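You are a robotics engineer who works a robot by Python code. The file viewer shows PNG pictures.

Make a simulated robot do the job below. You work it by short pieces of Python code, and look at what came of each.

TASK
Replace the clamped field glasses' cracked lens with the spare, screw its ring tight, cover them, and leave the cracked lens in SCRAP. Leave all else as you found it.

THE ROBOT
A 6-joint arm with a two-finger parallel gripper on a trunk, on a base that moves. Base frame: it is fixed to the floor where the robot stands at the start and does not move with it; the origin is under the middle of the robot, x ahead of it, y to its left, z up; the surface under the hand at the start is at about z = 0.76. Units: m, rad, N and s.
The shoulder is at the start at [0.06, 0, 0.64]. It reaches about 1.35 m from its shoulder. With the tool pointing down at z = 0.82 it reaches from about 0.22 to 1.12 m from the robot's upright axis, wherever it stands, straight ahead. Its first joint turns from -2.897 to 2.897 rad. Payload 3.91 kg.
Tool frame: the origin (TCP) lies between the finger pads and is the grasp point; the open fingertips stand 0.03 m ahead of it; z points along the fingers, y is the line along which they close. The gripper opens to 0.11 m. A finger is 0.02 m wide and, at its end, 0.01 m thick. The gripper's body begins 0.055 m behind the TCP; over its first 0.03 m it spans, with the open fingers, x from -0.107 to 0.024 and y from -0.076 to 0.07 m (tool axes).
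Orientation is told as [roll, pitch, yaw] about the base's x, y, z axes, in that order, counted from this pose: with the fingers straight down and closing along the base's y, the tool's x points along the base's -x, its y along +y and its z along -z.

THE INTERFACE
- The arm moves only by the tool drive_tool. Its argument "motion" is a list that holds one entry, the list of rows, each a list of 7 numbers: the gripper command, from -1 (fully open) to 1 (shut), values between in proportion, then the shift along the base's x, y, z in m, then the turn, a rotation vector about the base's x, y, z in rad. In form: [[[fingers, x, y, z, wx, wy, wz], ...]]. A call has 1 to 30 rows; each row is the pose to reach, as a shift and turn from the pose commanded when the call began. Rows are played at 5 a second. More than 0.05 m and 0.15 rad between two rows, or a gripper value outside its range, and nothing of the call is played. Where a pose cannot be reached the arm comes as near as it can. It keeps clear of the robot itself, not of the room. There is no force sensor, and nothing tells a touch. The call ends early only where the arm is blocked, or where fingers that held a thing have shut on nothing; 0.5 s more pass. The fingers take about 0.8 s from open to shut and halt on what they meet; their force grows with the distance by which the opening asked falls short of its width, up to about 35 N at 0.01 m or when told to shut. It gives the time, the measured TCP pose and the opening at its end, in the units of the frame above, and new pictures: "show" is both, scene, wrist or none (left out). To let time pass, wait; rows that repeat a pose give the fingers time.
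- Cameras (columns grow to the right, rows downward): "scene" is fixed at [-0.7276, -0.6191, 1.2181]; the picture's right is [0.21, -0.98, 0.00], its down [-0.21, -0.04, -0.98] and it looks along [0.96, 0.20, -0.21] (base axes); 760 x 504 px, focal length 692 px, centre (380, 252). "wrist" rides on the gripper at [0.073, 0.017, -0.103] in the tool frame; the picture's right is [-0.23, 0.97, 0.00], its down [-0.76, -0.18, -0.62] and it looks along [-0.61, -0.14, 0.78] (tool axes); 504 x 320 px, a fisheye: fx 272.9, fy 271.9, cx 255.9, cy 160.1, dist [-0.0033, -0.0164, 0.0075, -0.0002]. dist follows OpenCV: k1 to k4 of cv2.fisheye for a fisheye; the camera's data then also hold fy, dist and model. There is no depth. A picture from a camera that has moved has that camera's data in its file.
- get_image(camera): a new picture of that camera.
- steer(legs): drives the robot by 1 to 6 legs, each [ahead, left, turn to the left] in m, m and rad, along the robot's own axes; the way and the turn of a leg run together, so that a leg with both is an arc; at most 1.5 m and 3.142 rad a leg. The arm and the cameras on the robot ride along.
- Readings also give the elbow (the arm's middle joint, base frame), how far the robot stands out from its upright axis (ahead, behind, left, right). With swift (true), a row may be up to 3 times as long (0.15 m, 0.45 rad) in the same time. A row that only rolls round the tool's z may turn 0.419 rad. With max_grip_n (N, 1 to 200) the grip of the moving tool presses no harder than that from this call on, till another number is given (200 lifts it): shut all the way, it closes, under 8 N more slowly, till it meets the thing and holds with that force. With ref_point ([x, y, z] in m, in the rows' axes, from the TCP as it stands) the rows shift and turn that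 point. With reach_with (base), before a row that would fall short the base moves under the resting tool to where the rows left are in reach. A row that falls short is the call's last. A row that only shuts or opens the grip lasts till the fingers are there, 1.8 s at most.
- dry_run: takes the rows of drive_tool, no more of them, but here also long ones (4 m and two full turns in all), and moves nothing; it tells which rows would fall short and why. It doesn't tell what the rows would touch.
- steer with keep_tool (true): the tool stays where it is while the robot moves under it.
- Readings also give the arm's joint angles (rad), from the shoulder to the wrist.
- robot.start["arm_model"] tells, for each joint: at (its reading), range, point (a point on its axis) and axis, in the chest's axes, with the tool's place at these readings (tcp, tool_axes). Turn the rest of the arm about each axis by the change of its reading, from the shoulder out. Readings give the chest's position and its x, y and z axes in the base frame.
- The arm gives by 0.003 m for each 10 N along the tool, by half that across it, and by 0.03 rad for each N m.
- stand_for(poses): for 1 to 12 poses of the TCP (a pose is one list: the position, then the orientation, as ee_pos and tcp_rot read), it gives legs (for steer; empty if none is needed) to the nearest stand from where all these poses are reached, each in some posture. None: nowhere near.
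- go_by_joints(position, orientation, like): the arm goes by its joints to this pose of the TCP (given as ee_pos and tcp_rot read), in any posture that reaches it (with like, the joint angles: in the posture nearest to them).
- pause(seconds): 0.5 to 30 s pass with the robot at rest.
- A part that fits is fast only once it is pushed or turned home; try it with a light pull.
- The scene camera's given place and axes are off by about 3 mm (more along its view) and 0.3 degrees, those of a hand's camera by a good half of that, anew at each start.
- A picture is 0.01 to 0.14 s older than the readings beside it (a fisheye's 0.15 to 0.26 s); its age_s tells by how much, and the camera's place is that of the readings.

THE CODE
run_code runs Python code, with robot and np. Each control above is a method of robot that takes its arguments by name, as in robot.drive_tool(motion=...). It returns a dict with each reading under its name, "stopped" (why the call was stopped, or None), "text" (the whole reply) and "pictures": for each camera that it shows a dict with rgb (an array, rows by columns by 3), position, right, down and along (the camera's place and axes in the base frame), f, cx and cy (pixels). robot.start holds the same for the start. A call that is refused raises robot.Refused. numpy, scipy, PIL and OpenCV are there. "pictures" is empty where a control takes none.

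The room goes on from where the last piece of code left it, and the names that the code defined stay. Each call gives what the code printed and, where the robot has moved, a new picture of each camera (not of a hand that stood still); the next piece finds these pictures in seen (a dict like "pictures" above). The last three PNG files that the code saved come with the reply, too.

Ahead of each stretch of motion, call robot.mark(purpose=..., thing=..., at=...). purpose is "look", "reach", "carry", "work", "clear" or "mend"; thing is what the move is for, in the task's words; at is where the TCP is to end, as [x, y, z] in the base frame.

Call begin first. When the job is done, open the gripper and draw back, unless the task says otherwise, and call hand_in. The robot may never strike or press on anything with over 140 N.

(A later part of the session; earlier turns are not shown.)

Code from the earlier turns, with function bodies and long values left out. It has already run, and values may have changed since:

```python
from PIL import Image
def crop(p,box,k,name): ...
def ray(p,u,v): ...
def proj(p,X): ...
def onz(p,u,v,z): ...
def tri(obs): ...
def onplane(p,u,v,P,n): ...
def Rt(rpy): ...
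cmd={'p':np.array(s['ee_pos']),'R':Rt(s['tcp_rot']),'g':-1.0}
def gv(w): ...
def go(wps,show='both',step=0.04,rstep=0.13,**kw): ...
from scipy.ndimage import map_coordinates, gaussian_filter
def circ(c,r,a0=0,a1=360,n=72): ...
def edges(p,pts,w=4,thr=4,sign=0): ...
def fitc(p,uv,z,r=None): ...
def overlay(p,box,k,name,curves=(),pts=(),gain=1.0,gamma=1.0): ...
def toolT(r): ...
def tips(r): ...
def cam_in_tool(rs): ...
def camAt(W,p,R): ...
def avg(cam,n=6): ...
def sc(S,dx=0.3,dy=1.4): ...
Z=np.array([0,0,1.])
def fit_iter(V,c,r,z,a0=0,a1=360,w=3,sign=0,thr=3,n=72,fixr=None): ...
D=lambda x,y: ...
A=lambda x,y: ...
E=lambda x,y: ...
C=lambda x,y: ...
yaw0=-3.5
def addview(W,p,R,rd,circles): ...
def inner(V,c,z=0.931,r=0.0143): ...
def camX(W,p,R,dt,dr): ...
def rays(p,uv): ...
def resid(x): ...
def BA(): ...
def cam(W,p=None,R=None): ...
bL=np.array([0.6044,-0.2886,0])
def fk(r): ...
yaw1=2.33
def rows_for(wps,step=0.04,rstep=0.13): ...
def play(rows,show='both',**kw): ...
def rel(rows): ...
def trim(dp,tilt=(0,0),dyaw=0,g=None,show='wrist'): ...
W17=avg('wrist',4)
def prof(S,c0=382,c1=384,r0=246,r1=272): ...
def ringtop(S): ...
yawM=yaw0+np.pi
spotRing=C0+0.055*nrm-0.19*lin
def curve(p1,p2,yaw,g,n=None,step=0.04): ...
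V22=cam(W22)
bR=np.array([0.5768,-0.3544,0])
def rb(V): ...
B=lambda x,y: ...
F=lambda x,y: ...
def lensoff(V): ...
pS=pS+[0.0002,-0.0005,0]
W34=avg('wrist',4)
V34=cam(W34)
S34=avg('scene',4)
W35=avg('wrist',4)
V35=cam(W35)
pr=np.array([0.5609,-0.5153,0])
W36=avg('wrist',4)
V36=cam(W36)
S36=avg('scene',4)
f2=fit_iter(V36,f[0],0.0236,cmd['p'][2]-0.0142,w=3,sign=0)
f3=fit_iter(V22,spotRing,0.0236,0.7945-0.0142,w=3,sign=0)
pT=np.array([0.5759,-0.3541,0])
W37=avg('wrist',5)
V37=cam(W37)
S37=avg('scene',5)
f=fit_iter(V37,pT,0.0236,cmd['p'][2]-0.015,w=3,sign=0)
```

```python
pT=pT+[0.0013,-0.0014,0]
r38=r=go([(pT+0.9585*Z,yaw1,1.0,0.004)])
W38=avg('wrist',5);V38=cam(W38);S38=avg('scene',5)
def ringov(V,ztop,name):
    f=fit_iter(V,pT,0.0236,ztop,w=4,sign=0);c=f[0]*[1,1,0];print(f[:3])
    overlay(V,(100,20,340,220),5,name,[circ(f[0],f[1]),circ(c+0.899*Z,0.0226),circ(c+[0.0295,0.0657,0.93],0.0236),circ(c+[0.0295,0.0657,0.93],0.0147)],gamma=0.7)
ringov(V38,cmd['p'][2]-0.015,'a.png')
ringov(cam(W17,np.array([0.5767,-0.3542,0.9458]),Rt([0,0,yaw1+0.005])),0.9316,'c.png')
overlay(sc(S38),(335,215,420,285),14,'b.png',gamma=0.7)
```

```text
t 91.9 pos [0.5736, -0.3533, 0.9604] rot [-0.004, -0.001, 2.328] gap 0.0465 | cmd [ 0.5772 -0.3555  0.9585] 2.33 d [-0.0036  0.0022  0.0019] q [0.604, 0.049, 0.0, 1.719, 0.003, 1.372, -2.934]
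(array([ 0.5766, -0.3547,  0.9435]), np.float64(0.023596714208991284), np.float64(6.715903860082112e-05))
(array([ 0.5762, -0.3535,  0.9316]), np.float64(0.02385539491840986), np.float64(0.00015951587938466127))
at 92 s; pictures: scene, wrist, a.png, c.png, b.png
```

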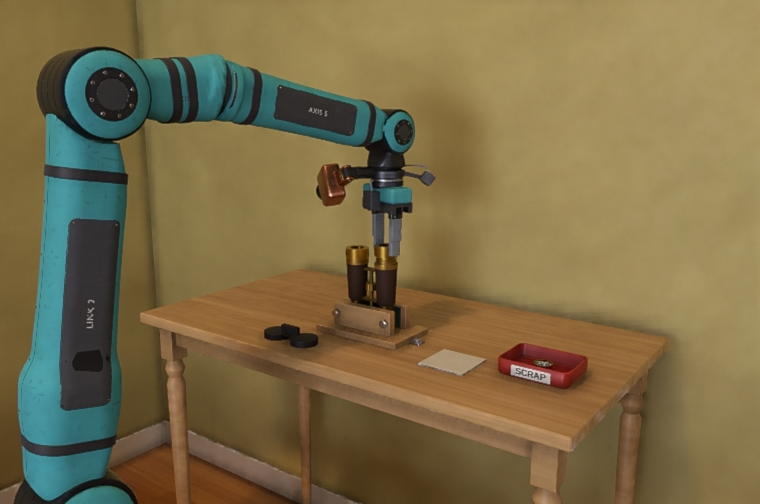

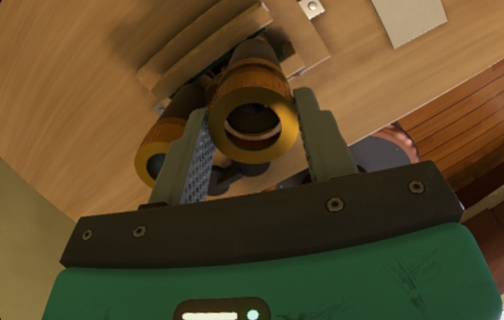

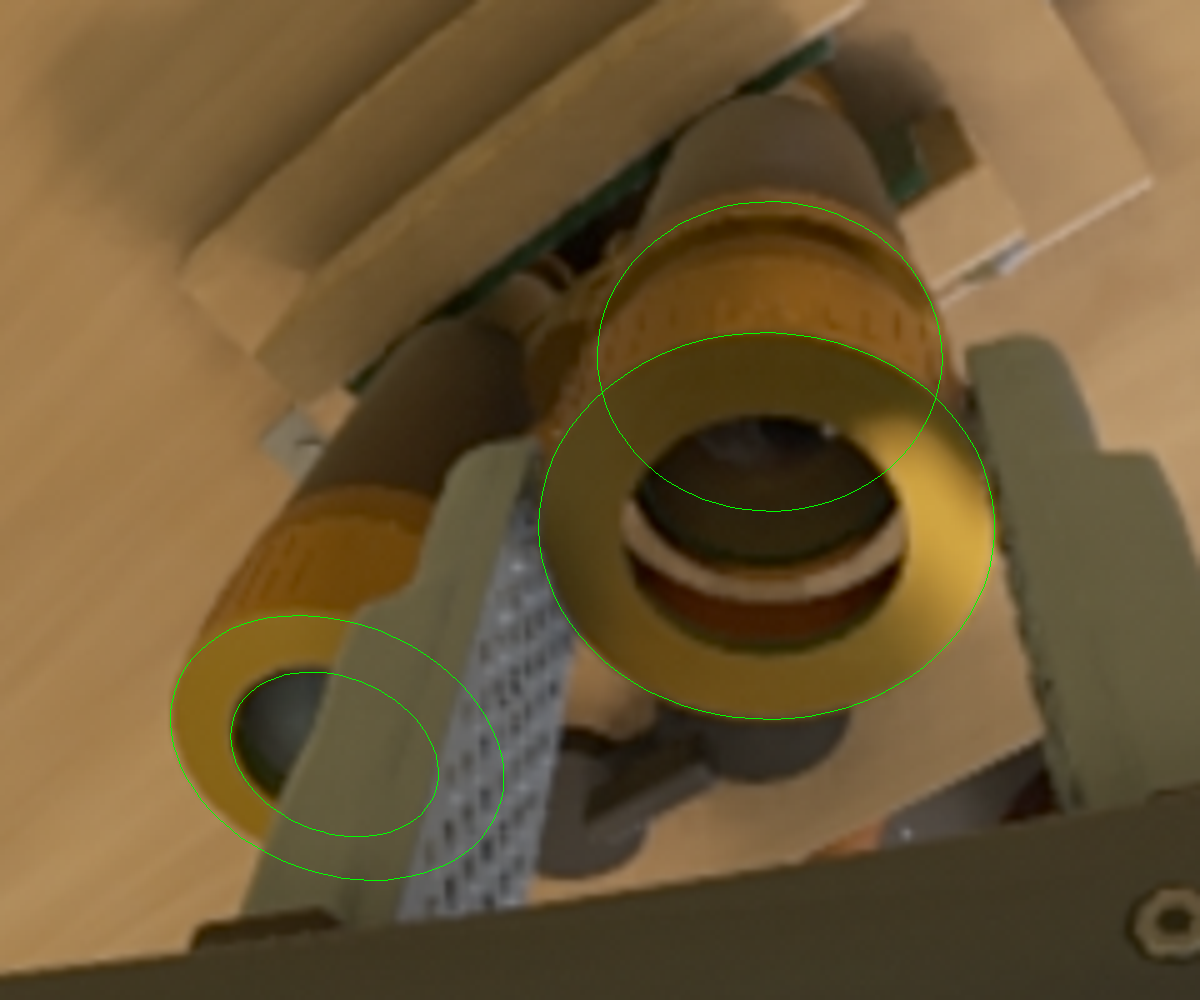

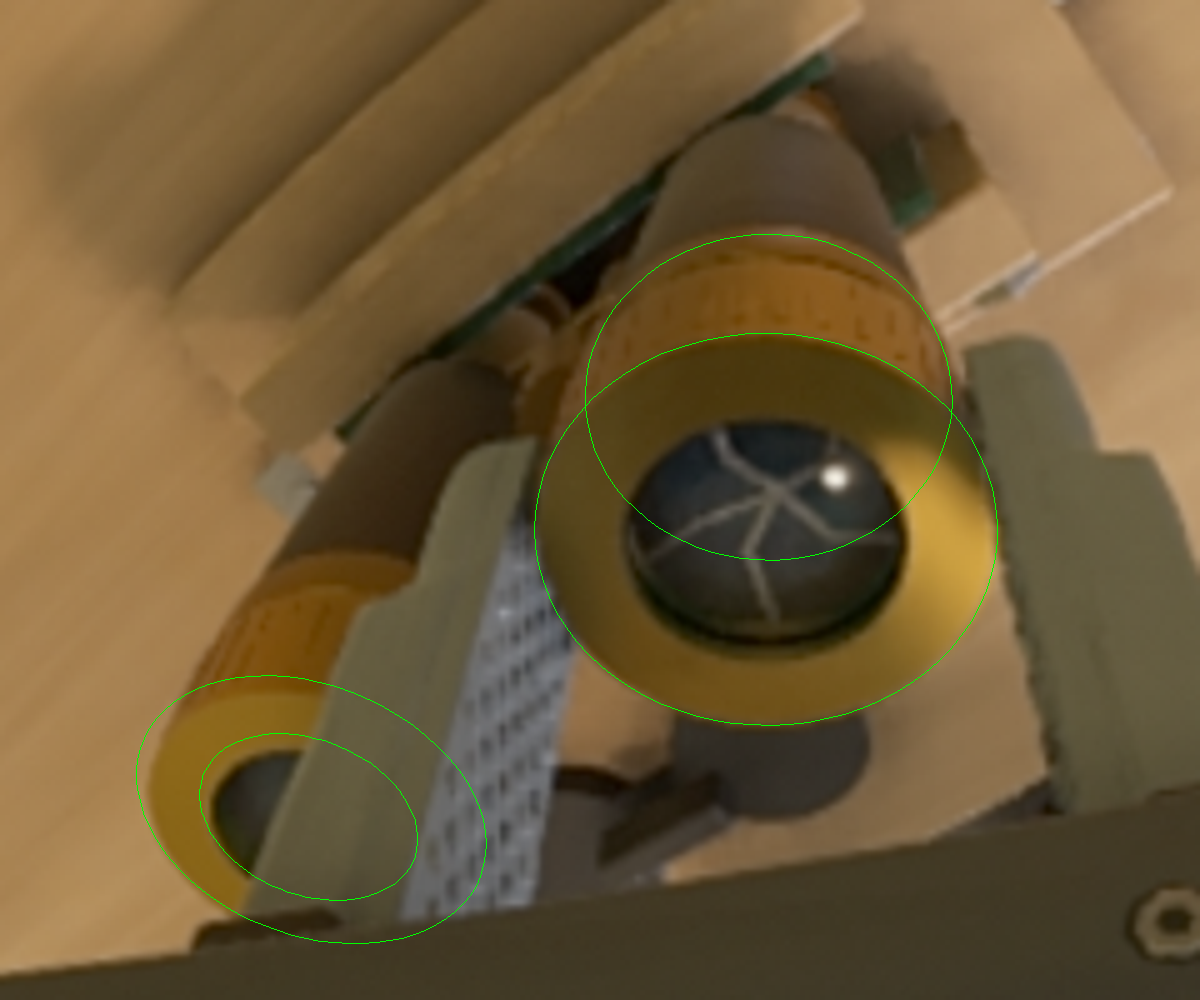

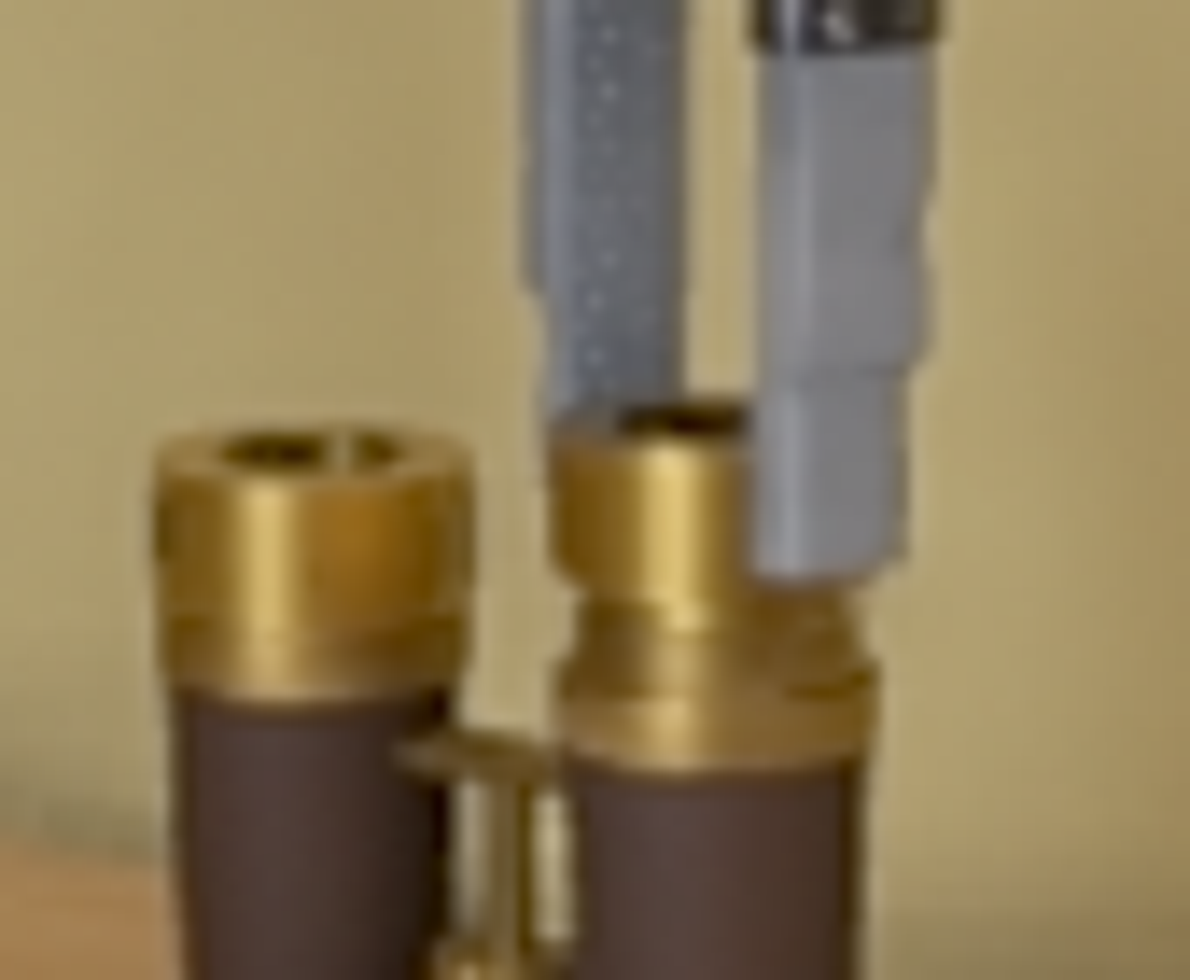

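```python
pT=pT+[0.0002,-0.0002,0]
r39=r=go([(pT+0.9455*Z,yaw1,1.0,0.003)])
W39=avg('wrist',5);V39=cam(W39);S39=avg('scene',5)
print(ringtop(S39))
ringov(cam(W39,pT+0.9475*Z),0.9325,'a.png')
overlay(sc(S39),(335,215,420,285),14,'b.png',gamma=0.7)
```

```text
t 93.1 pos [0.5738, -0.3543, 0.9503] rot [-0.004, -0.001, 2.328] gap 0.0465 | cmd [ 0.5774 -0.3557  0.9455] 2.33 d [-0.0036  0.0014  0.0048] q [0.604, 0.052, 0.0, 1.735, 0.003, 1.354, -2.934]
251.69591653865848
(array([ 0.5768, -0.355 ,  0.9325]), np.float64(0.0235472516099365), np.float64(7.13715000325351e-05))
at 93 s; pictures: scene, wrist, a.png, b.png
```

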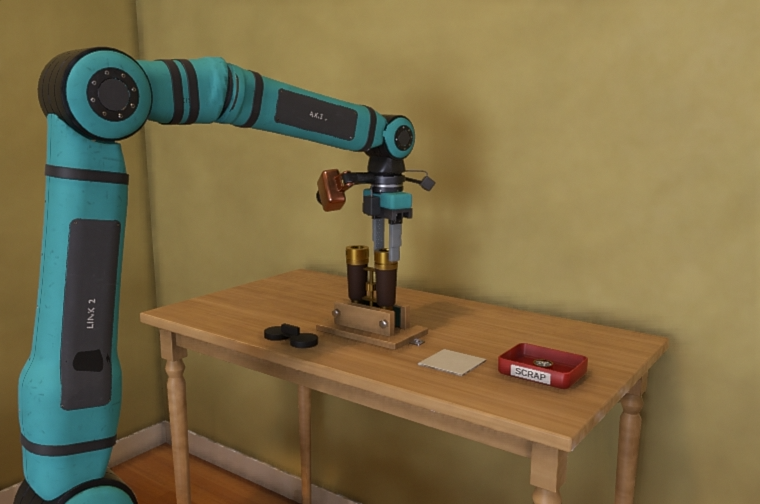

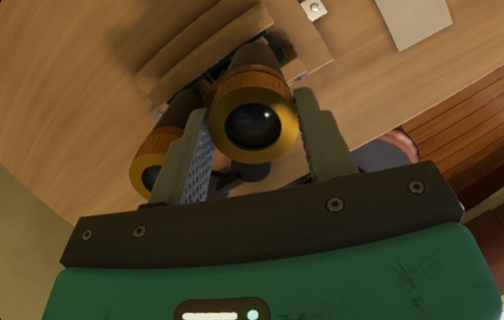

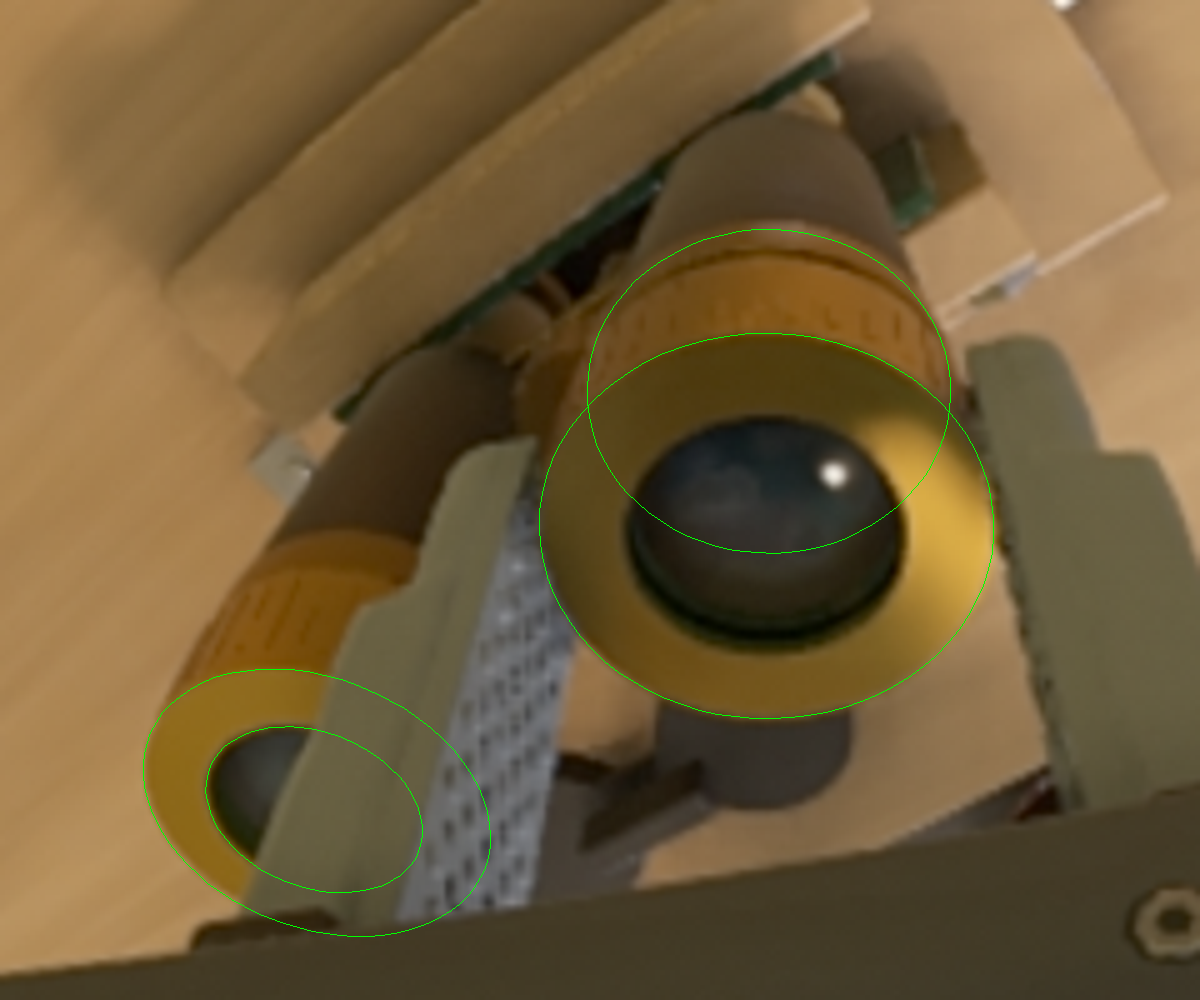

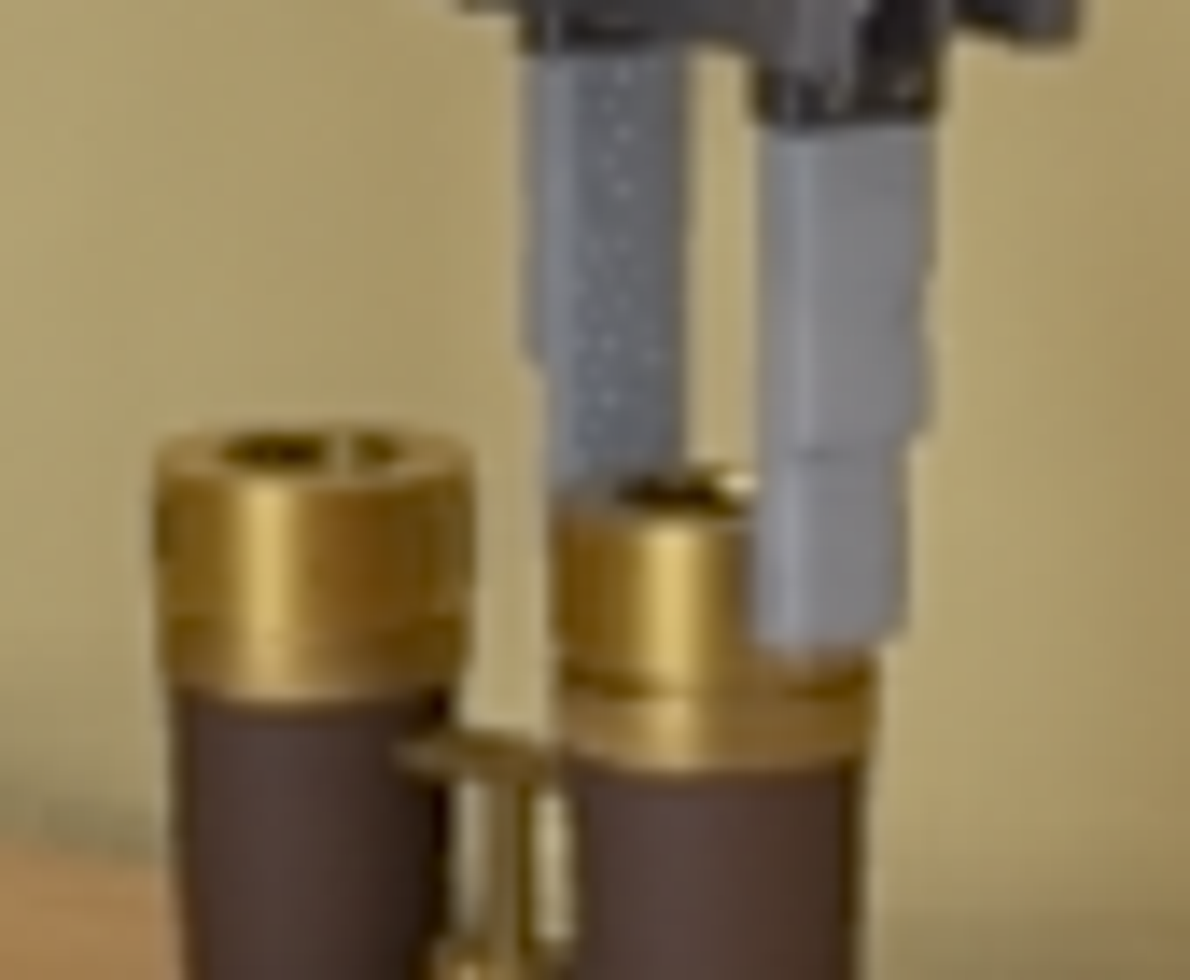

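```python
pT=np.array([0.5769,-0.3550,0])
robot.mark(purpose='work',thing='ring',at=list(pT+0.945*Z))
r40=r=go([(pT+0.9453*Z,yaw1-0.6,1.0),(pT+0.9448*Z,yaw0,1.0)],rstep=0.32)
W40=avg('wrist',4);V40=cam(W40);S40=avg('scene',4)
print(ringtop(S40))
def both(V,z):
    a=fit_iter(V,pT,0.0147,z,w=6,sign=1);b=fit_iter(V,bL+[0.002,0,0],0.0147,0.93,w=6,sign=1);print('R',a[0]-cmd['p'],a[1],'L',b[0]-cmd['p'],b[1])
both(V40,cmd['p'][2]-0.015)
overlay(V40,(80,0,400,220),4,'c.png',gamma=0.7)
overlay(sc(S40),(335,215,420,285),14,'b.png',gamma=0.7)
```

```text
t 97.4 pos [0.5745, -0.3531, 0.9492] rot [-0.001, -0.002, 2.787] gap 0.0465 | cmd [ 0.5769 -0.355   0.9448] -3.5 d [-0.0024  0.0019  0.0044] q [0.602, 0.052, 0.0, 1.737, 0.0, 1.354, 2.892]
252.018385982231
R [-0.0008  0.0004 -0.015 ] 0.014650397120412289 L [ 0.0304  0.0641 -0.0148] 0.014384071052206715
at 97 s; pictures: scene, wrist, c.png, b.png
```

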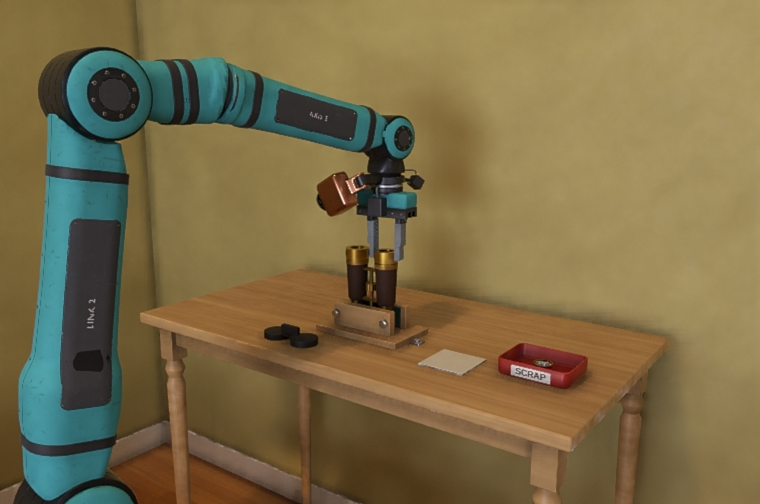

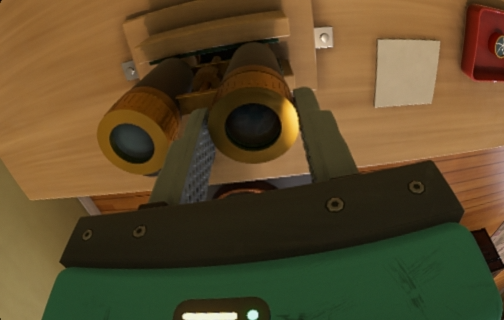

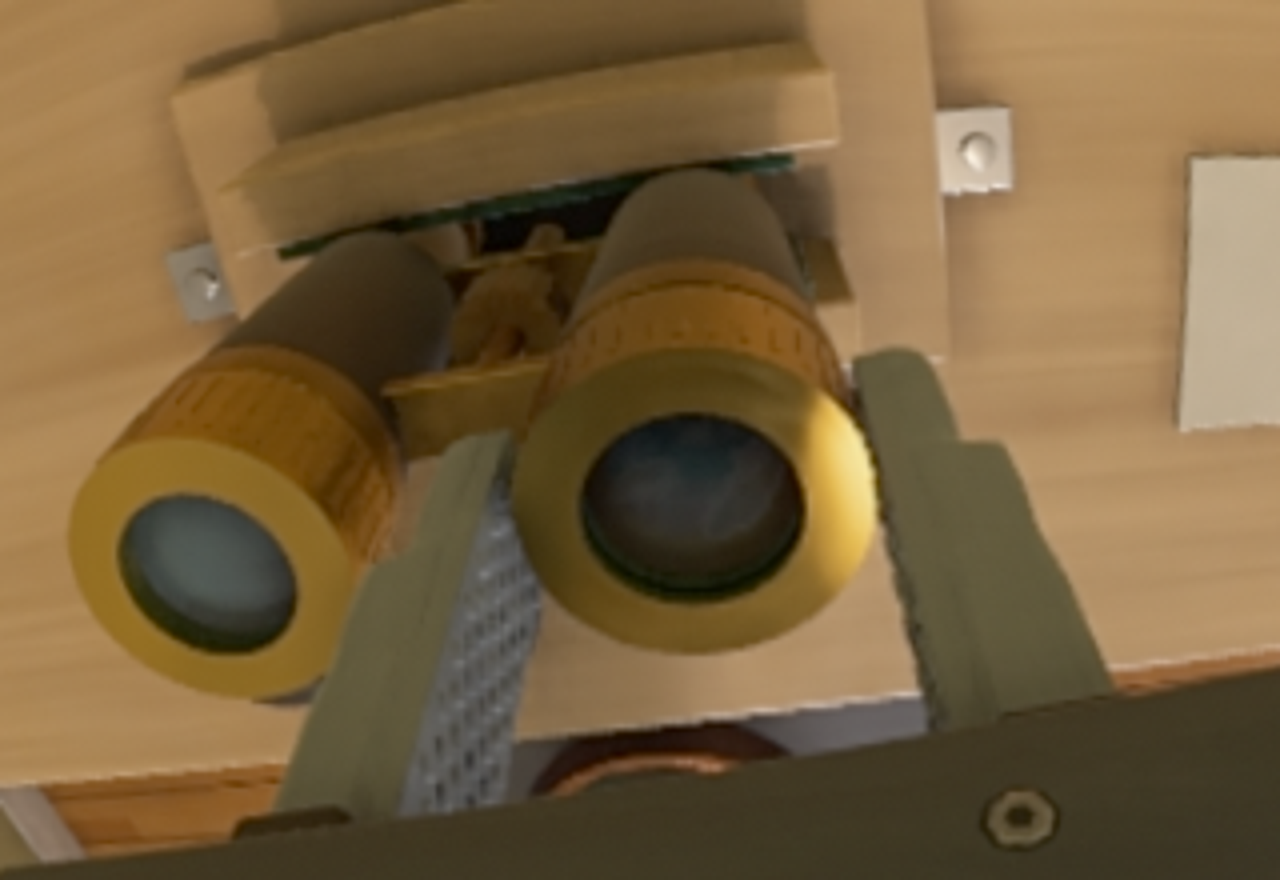

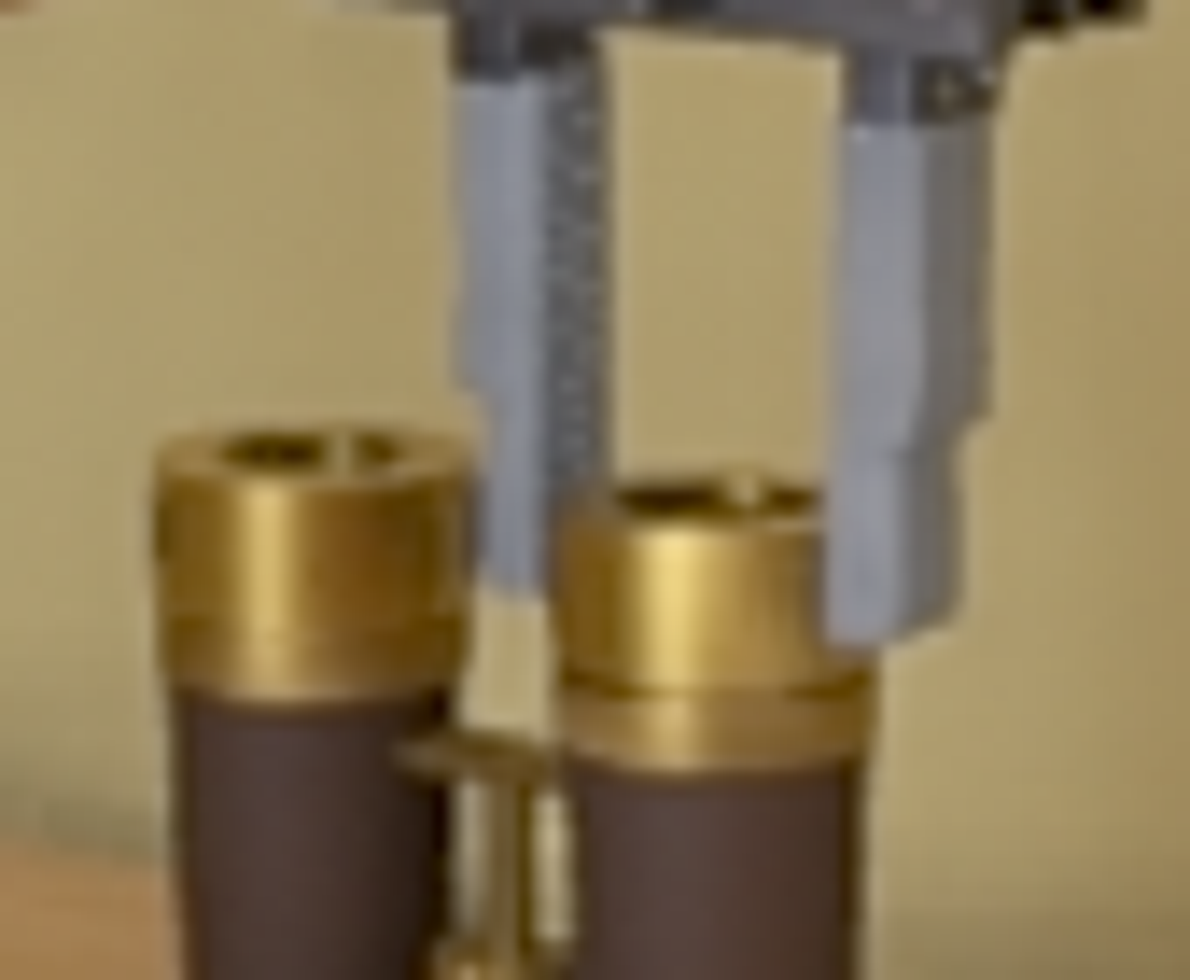

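```python
pT=np.array([0.5765,-0.3545,0])
def regrip(z):
    r=go([(pT+z*Z,cmd['yaw'],gv(0.058)),(pT+z*Z,yaw1,gv(0.058)),(pT+z*Z,yaw1,1.0)],rstep=0.39,show='wrist')
    V=cam(r['pictures']['wrist']);a=fit_iter(V,pT,0.0147,z-0.0142,w=6,sign=1);print(a[0]-cmd['p'],a[1]);return r
robot.mark(purpose='work',thing='ring',at=list(pT+0.944*Z))
r=regrip(0.9455)
r41=r=go([(pT+0.944*Z,yaw0,1.0)],rstep=0.32)
W41=avg('wrist',4);V41=cam(W41);S41=avg('scene',4)
print(ringtop(S41));both(V41,cmd['p'][2]-0.0142)
overlay(V41,(80,0,400,220),4,'c.png',gamma=0.7)
overlay(sc(S41),(335,215,420,285),14,'b.png',gamma=0.7)
```

```text
t 102.2 pos [0.5749, -0.3515, 0.9468] rot [-0.007, -0.001, 2.335] gap 0.0464 | cmd [ 0.5765 -0.3545  0.9455] 2.33 d [-0.0016  0.003   0.0013] q [0.606, 0.049, 0.0, 1.745, 0.007, 1.344, -2.943]
[-0.0001  0.0006 -0.0142] 0.014874612998318626
t 106.7 pos [0.573, -0.3538, 0.9455] rot [-0.003, -0.003, 2.78] gap 0.0464 | cmd [ 0.5765 -0.3545  0.944 ] -3.5 d [-0.0035  0.0007  0.0015] q [0.604, 0.051, 0.0, 1.744, 0.002, 1.347, 2.897]
252.49014900662252
R [-0.0005  0.0006 -0.0142] 0.014873955344521857 L [ 0.03    0.0661 -0.014 ] 0.014675261211254063
at 107 s; pictures: scene, wrist, c.png, b.png
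```

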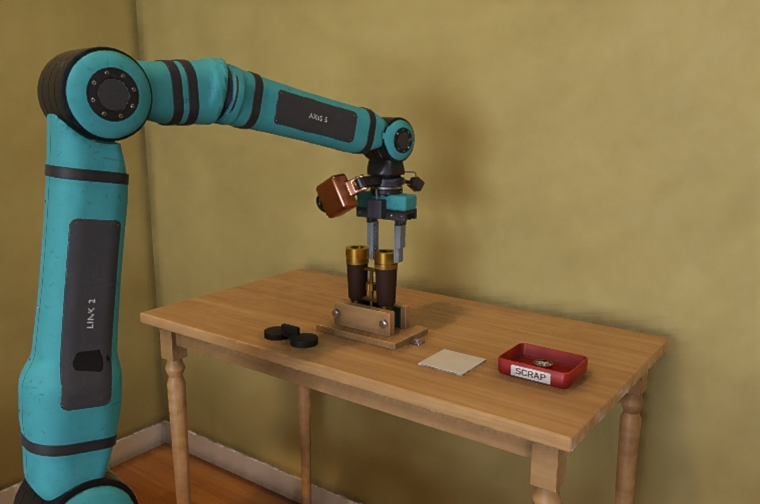

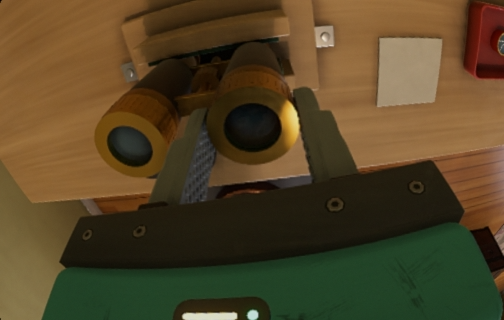

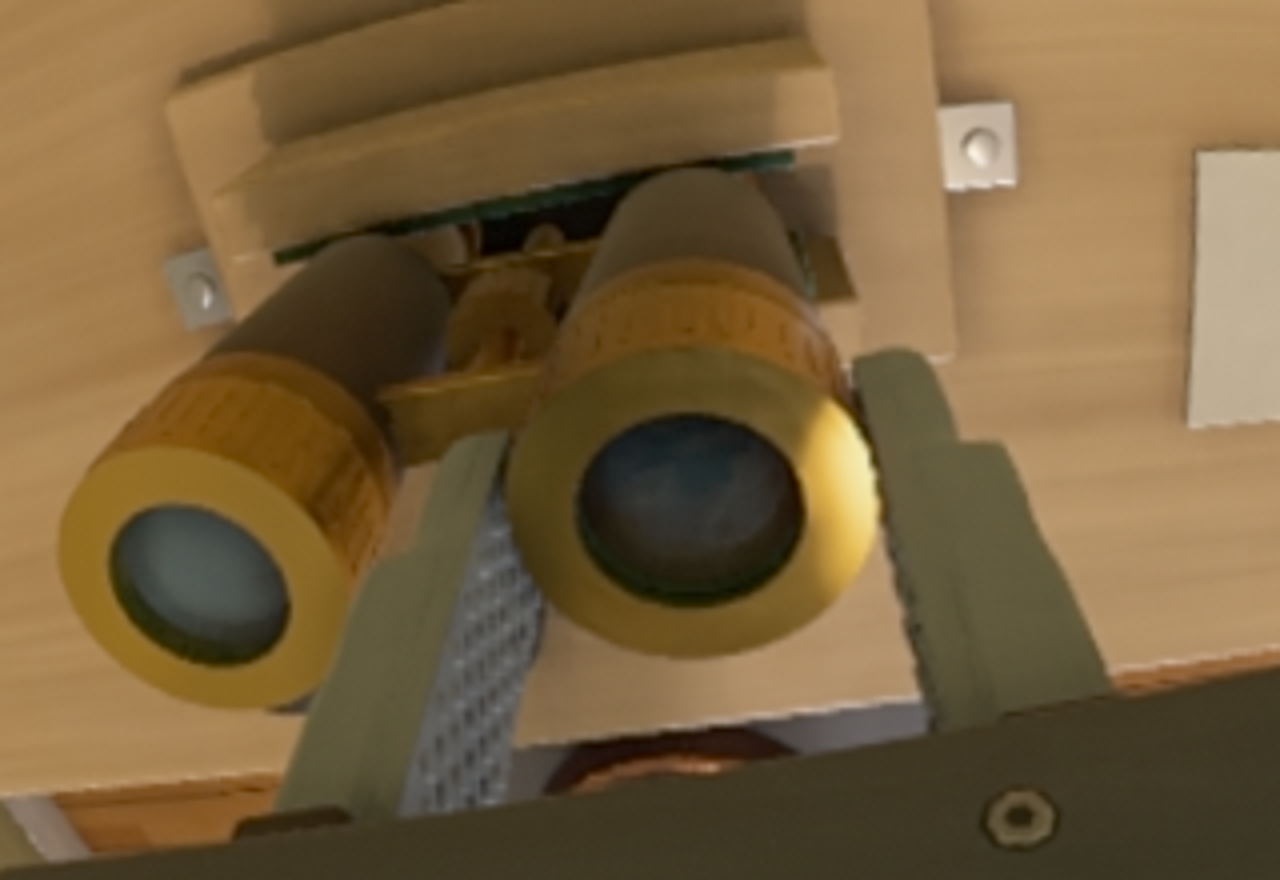

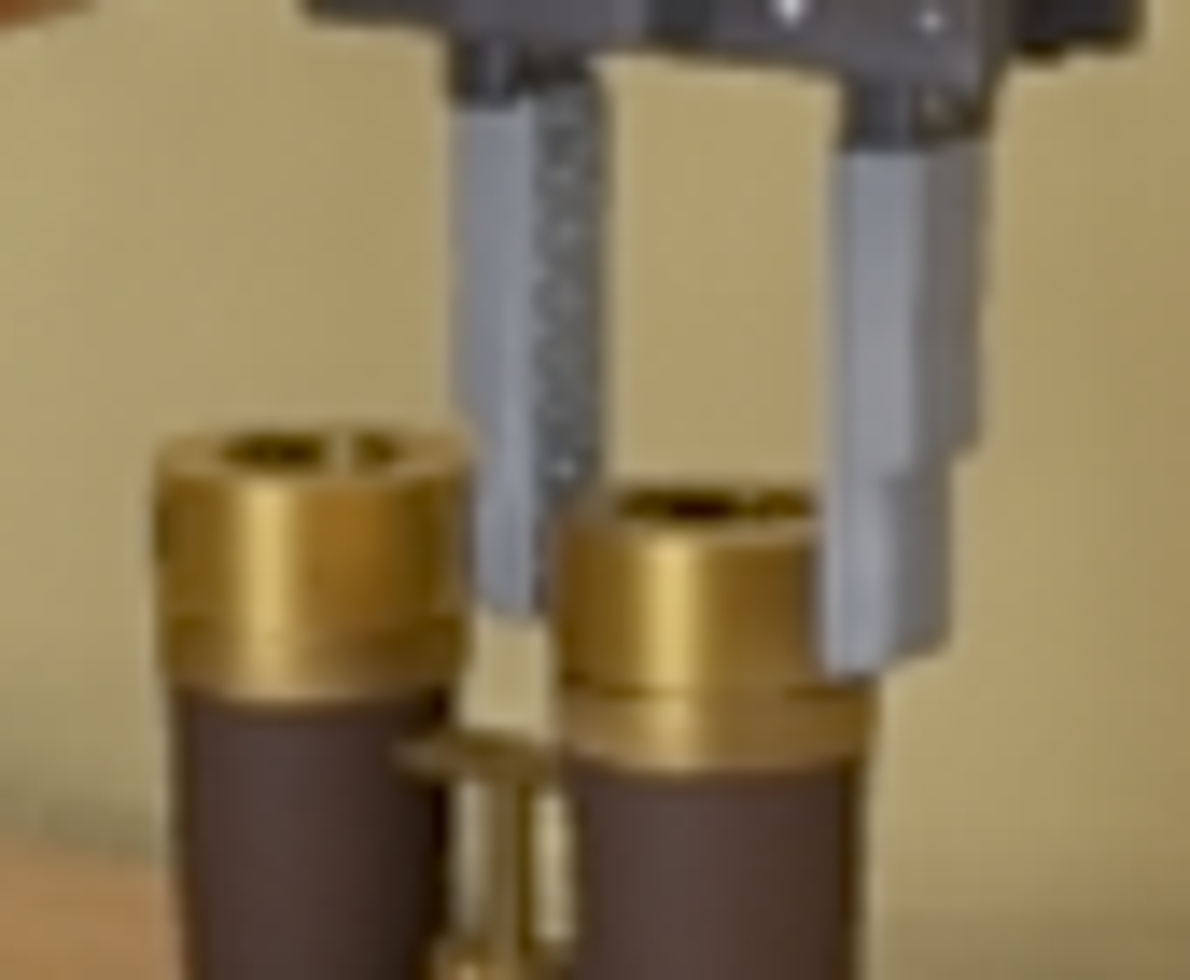

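```python
r=regrip(0.945); Wa=avg('wrist',4); Va=cam(Wa); za=cmd['p'][2]
r42=r=go([(pT+0.9435*Z,yaw0,1.0)],rstep=0.32)
W42=avg('wrist',4);V42=cam(W42);S42=avg('scene',4)
print(ringtop(S42));both(V42,cmd['p'][2]-0.0142)
def strip(W):
    a=W['rgb'][60:110,205:300].astype(float); return np.array(Image.fromarray(np.clip(255*(a/255)**0.7,0,255).astype(np.uint8)).resize((950,500),Image.BICUBIC))
Image.fromarray(np.vstack([strip(Wa),strip(W42)])).save('c.png')
overlay(sc(S42),(335,215,420,285),14,'b.png',gamma=0.7)
```

```text
t 111.1 pos [0.5735, -0.354, 0.9454] rot [-0.009, -0.002, 2.333] gap 0.0461 | cmd [ 0.5765 -0.3545  0.945 ] 2.33 d [-0.003   0.0005  0.0004] q [0.606, 0.051, 0.0, 1.744, 0.007, 1.346, -2.941]
[-0.0006  0.0012 -0.0142] 0.014869613071590097
t 115.5 pos [0.5733, -0.3531, 0.9456] rot [-0.006, -0.003, 2.786] gap 0.0461 | cmd [ 0.5765 -0.3545  0.9435] -3.5 d [-0.0032  0.0014  0.0021] q [0.606, 0.052, 0.0, 1.744, 0.007, 1.347, 2.892]
253.01233379986004
R [-0.0011  0.0008 -0.0142] 0.01487839555390297 L [ 0.0304  0.0661 -0.0135] 0.014687700961999948
at 115 s; pictures: scene, wrist, c.png, b.png
```

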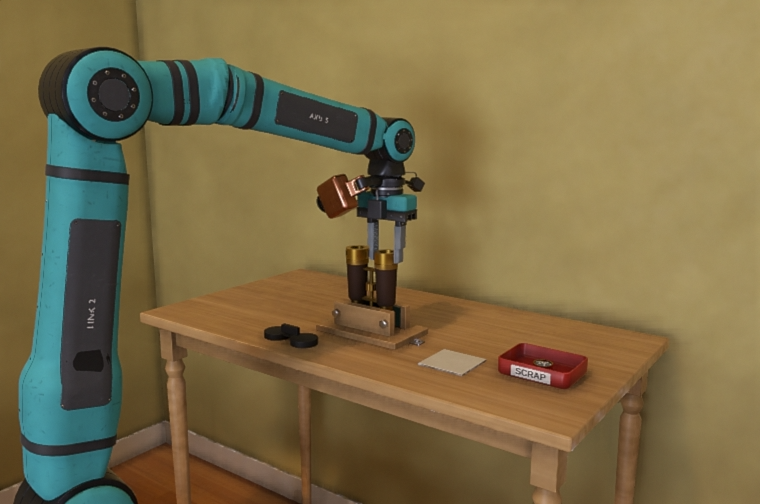

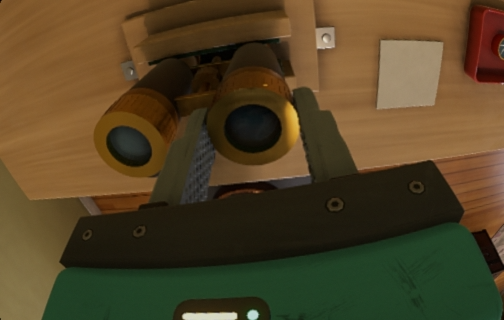

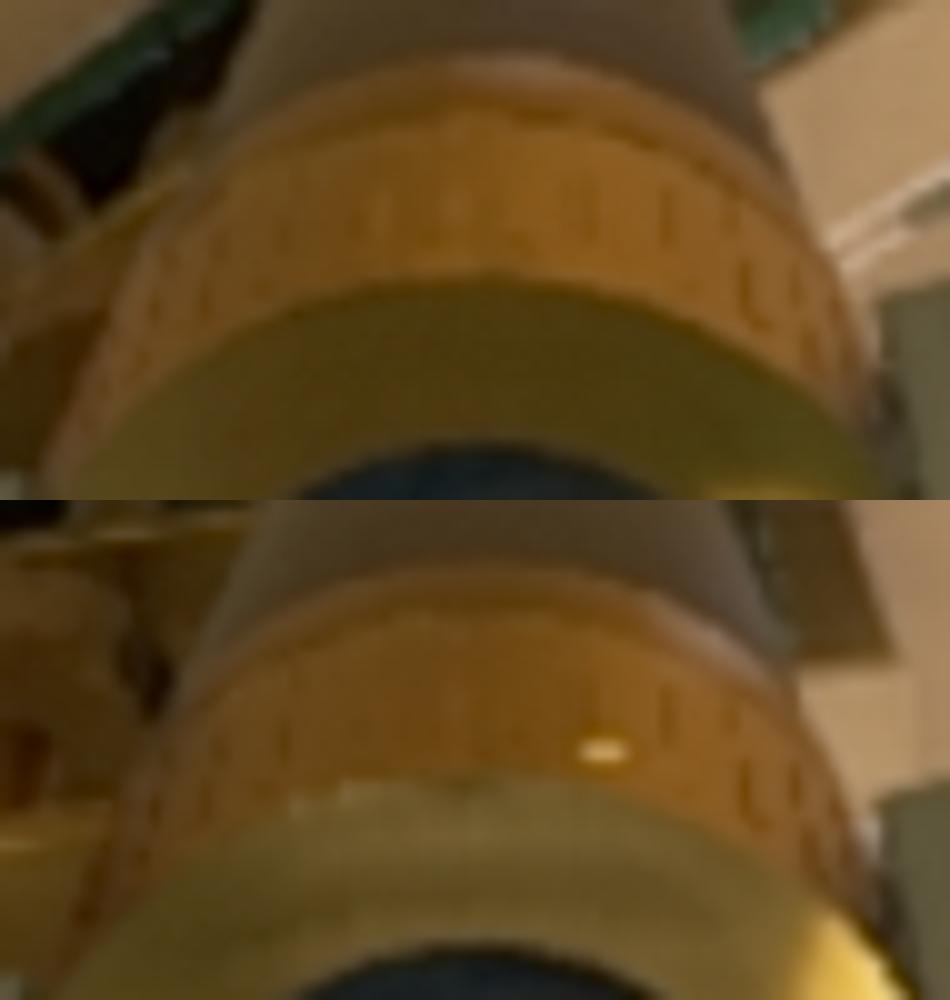

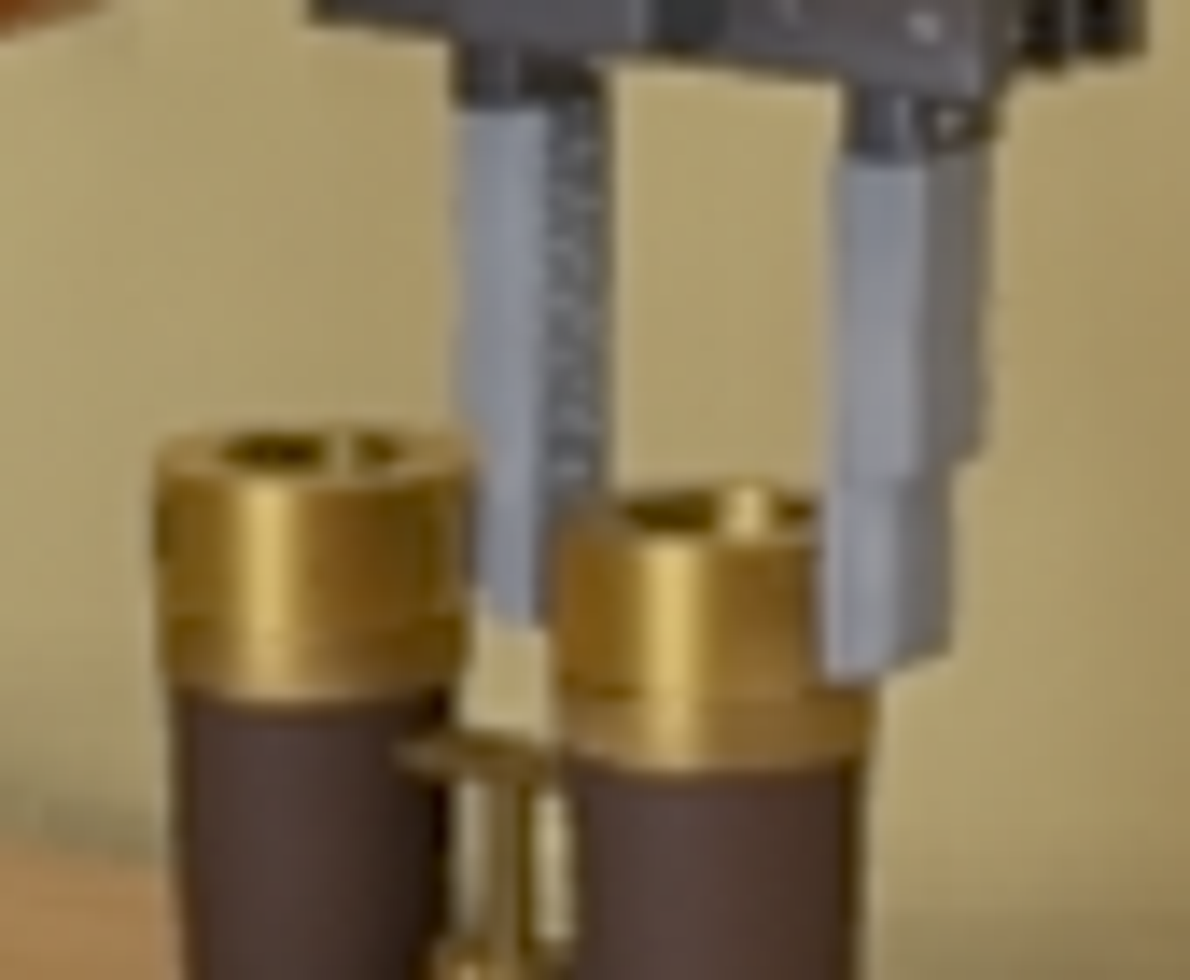

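```python
z=0.9442
r=go([(pT+z*Z,cmd['yaw'],gv(0.058)),(pT+z*Z,yawM,gv(0.058)),(pT+z*Z,yawM,1.0)],rstep=0.4,show='wrist')
def unroll(W):
    V=cam(W,np.zeros(3),Rt([0,0,0]));f=fit_iter(V,[0,0],0.0147,-0.0142,w=6,sign=1);c=f[0];k=f[1]/0.0147
    im=V['rgb'].astype(float).mean(2);rows=[]
    for dz in np.linspace(0.003,0.018,16):
        uv=proj(V,circ(c-[0,0,dz],0.0236*k,105,230,501))-0.5;rows.append(map_coordinates(im,[uv[:,1],uv[:,0]],order=3))
    a=np.array(rows);return a/gaussian_filter(a,(0,14))-1
def state(r):
    W=avg('wrist',4);V=cam(W);a=fit_iter(V,pT,0.0147,cmd['p'][2]-0.0142,w=6,sign=1)
    q=r['joint angles'];lag=-(q[0]+q[6])-cmd['yaw'];print('  lag',round(lag,4),'ring',a[0]-cmd['p'],round(a[1],5));return W,lag
Ws=[state(r)[0]];U=[unroll(Ws[0])]
def shift(a,b):
    sc_=[(np.mean(a[:,max(0,k):501+min(0,k)]*b[:,max(0,-k):501-max(0,k)])/a.std()/b.std(),k*0.25) for k in range(-160,161)];return max(sc_),sc_[160]
for i in range(7):
    r=go([(pT+0.9436*Z,cmd['yaw']-0.4,1.0)],rstep=0.14,show='none')
    W,lag=state(r);Ws.append(W);U.append(unroll(W));sh=shift(U[-2],U[-1]);print('  shift',sh)
    if lag>0.02 or abs(sh[0][1])>2: break
Image.fromarray(np.clip(128+np.vstack([np.repeat(u,4,0) for u in U])*900,0,255).astype(np.uint8)).resize((1002,128*len(U))).save('a.png')
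Image.fromarray(np.vstack([strip(Ws[-2]),strip(Ws[-1])])).save('c.png')
S43=avg('scene',4);print(ringtop(S43))
overlay(sc(S43),(335,215,420,285),14,'b.png',gamma=0.7)
```

```text
t 119.0 pos [0.5728, -0.3527, 0.9458] rot [-0.001, 0.002, -0.352] gap 0.0461 | cmd [ 0.5765 -0.3545  0.9442] -0.358 d [-0.0037  0.0018  0.0016] q [0.602, 0.051, 0.0, 1.745, 0.0, 1.344, -0.25]
  lag 0.0064 ring [ 0.0016 -0.0009 -0.0142] 0.01487
t 120.1 pos [0.573, -0.3525, 0.946] rot [-0.001, 0.001, -0.752] gap 0.0461 | cmd [ 0.5765 -0.3545  0.9436] -0.758 d [-0.0035  0.002   0.0024] q [0.602, 0.051, 0.0, 1.745, 0.0, 1.344, 0.148]
  lag 0.0084 ring [ 0.0011 -0.0015 -0.0142] 0.01486
  shift ((np.float64(0.8779614626612962), 0.0), (np.float64(0.8779614626612962), 0.0))
t 121.1 pos [0.5732, -0.3524, 0.9459] rot [0.001, 0.002, -1.153] gap 0.0461 | cmd [ 0.5765 -0.3545  0.9436] -1.158 d [-0.0033  0.0021  0.0023] q [0.602, 0.051, 0.0, 1.745, 0.002, 1.344, 0.55]
  lag 0.0064 ring [ 0.0004 -0.0018 -0.0142] 0.01486
  shift ((np.float64(0.8116810241001097), 0.0), (np.float64(0.8116810241001097), 0.0))
t 122.2 pos [0.5735, -0.3524, 0.9459] rot [-0.002, 0.001, -1.551] gap 0.0461 | cmd [ 0.5765 -0.3545  0.9436] -1.558 d [-0.003   0.0021  0.0023] q [0.604, 0.051, 0.0, 1.745, 0.002, 1.344, 0.948]
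  lag 0.0064 ring [-0.0003 -0.0018 -0.0142] 0.01487
  shift ((np.float64(0.8047248241174169), 0.0), (np.float64(0.8047248241174169), 0.0))
t 123.2 pos [0.5737, -0.3524, 0.9435] rot [0.0, 0.002, -1.94] gap 0.0462 | cmd [ 0.5765 -0.3545  0.9436] -1.958 d [-0.0028  0.0021 -0.0001] q [0.604, 0.051, 0.0, 1.745, 0.003, 1.344, 1.337]
  lag 0.0174 ring [-0.0008 -0.0011 -0.0142] 0.01491
  shift ((np.float64(0.36967763962391903), 8.5), (np.float64(0.13383739795848493), 0.0))
252.91642441860466
at 123 s; pictures: scene, wrist, a.png, c.png, b.png
```

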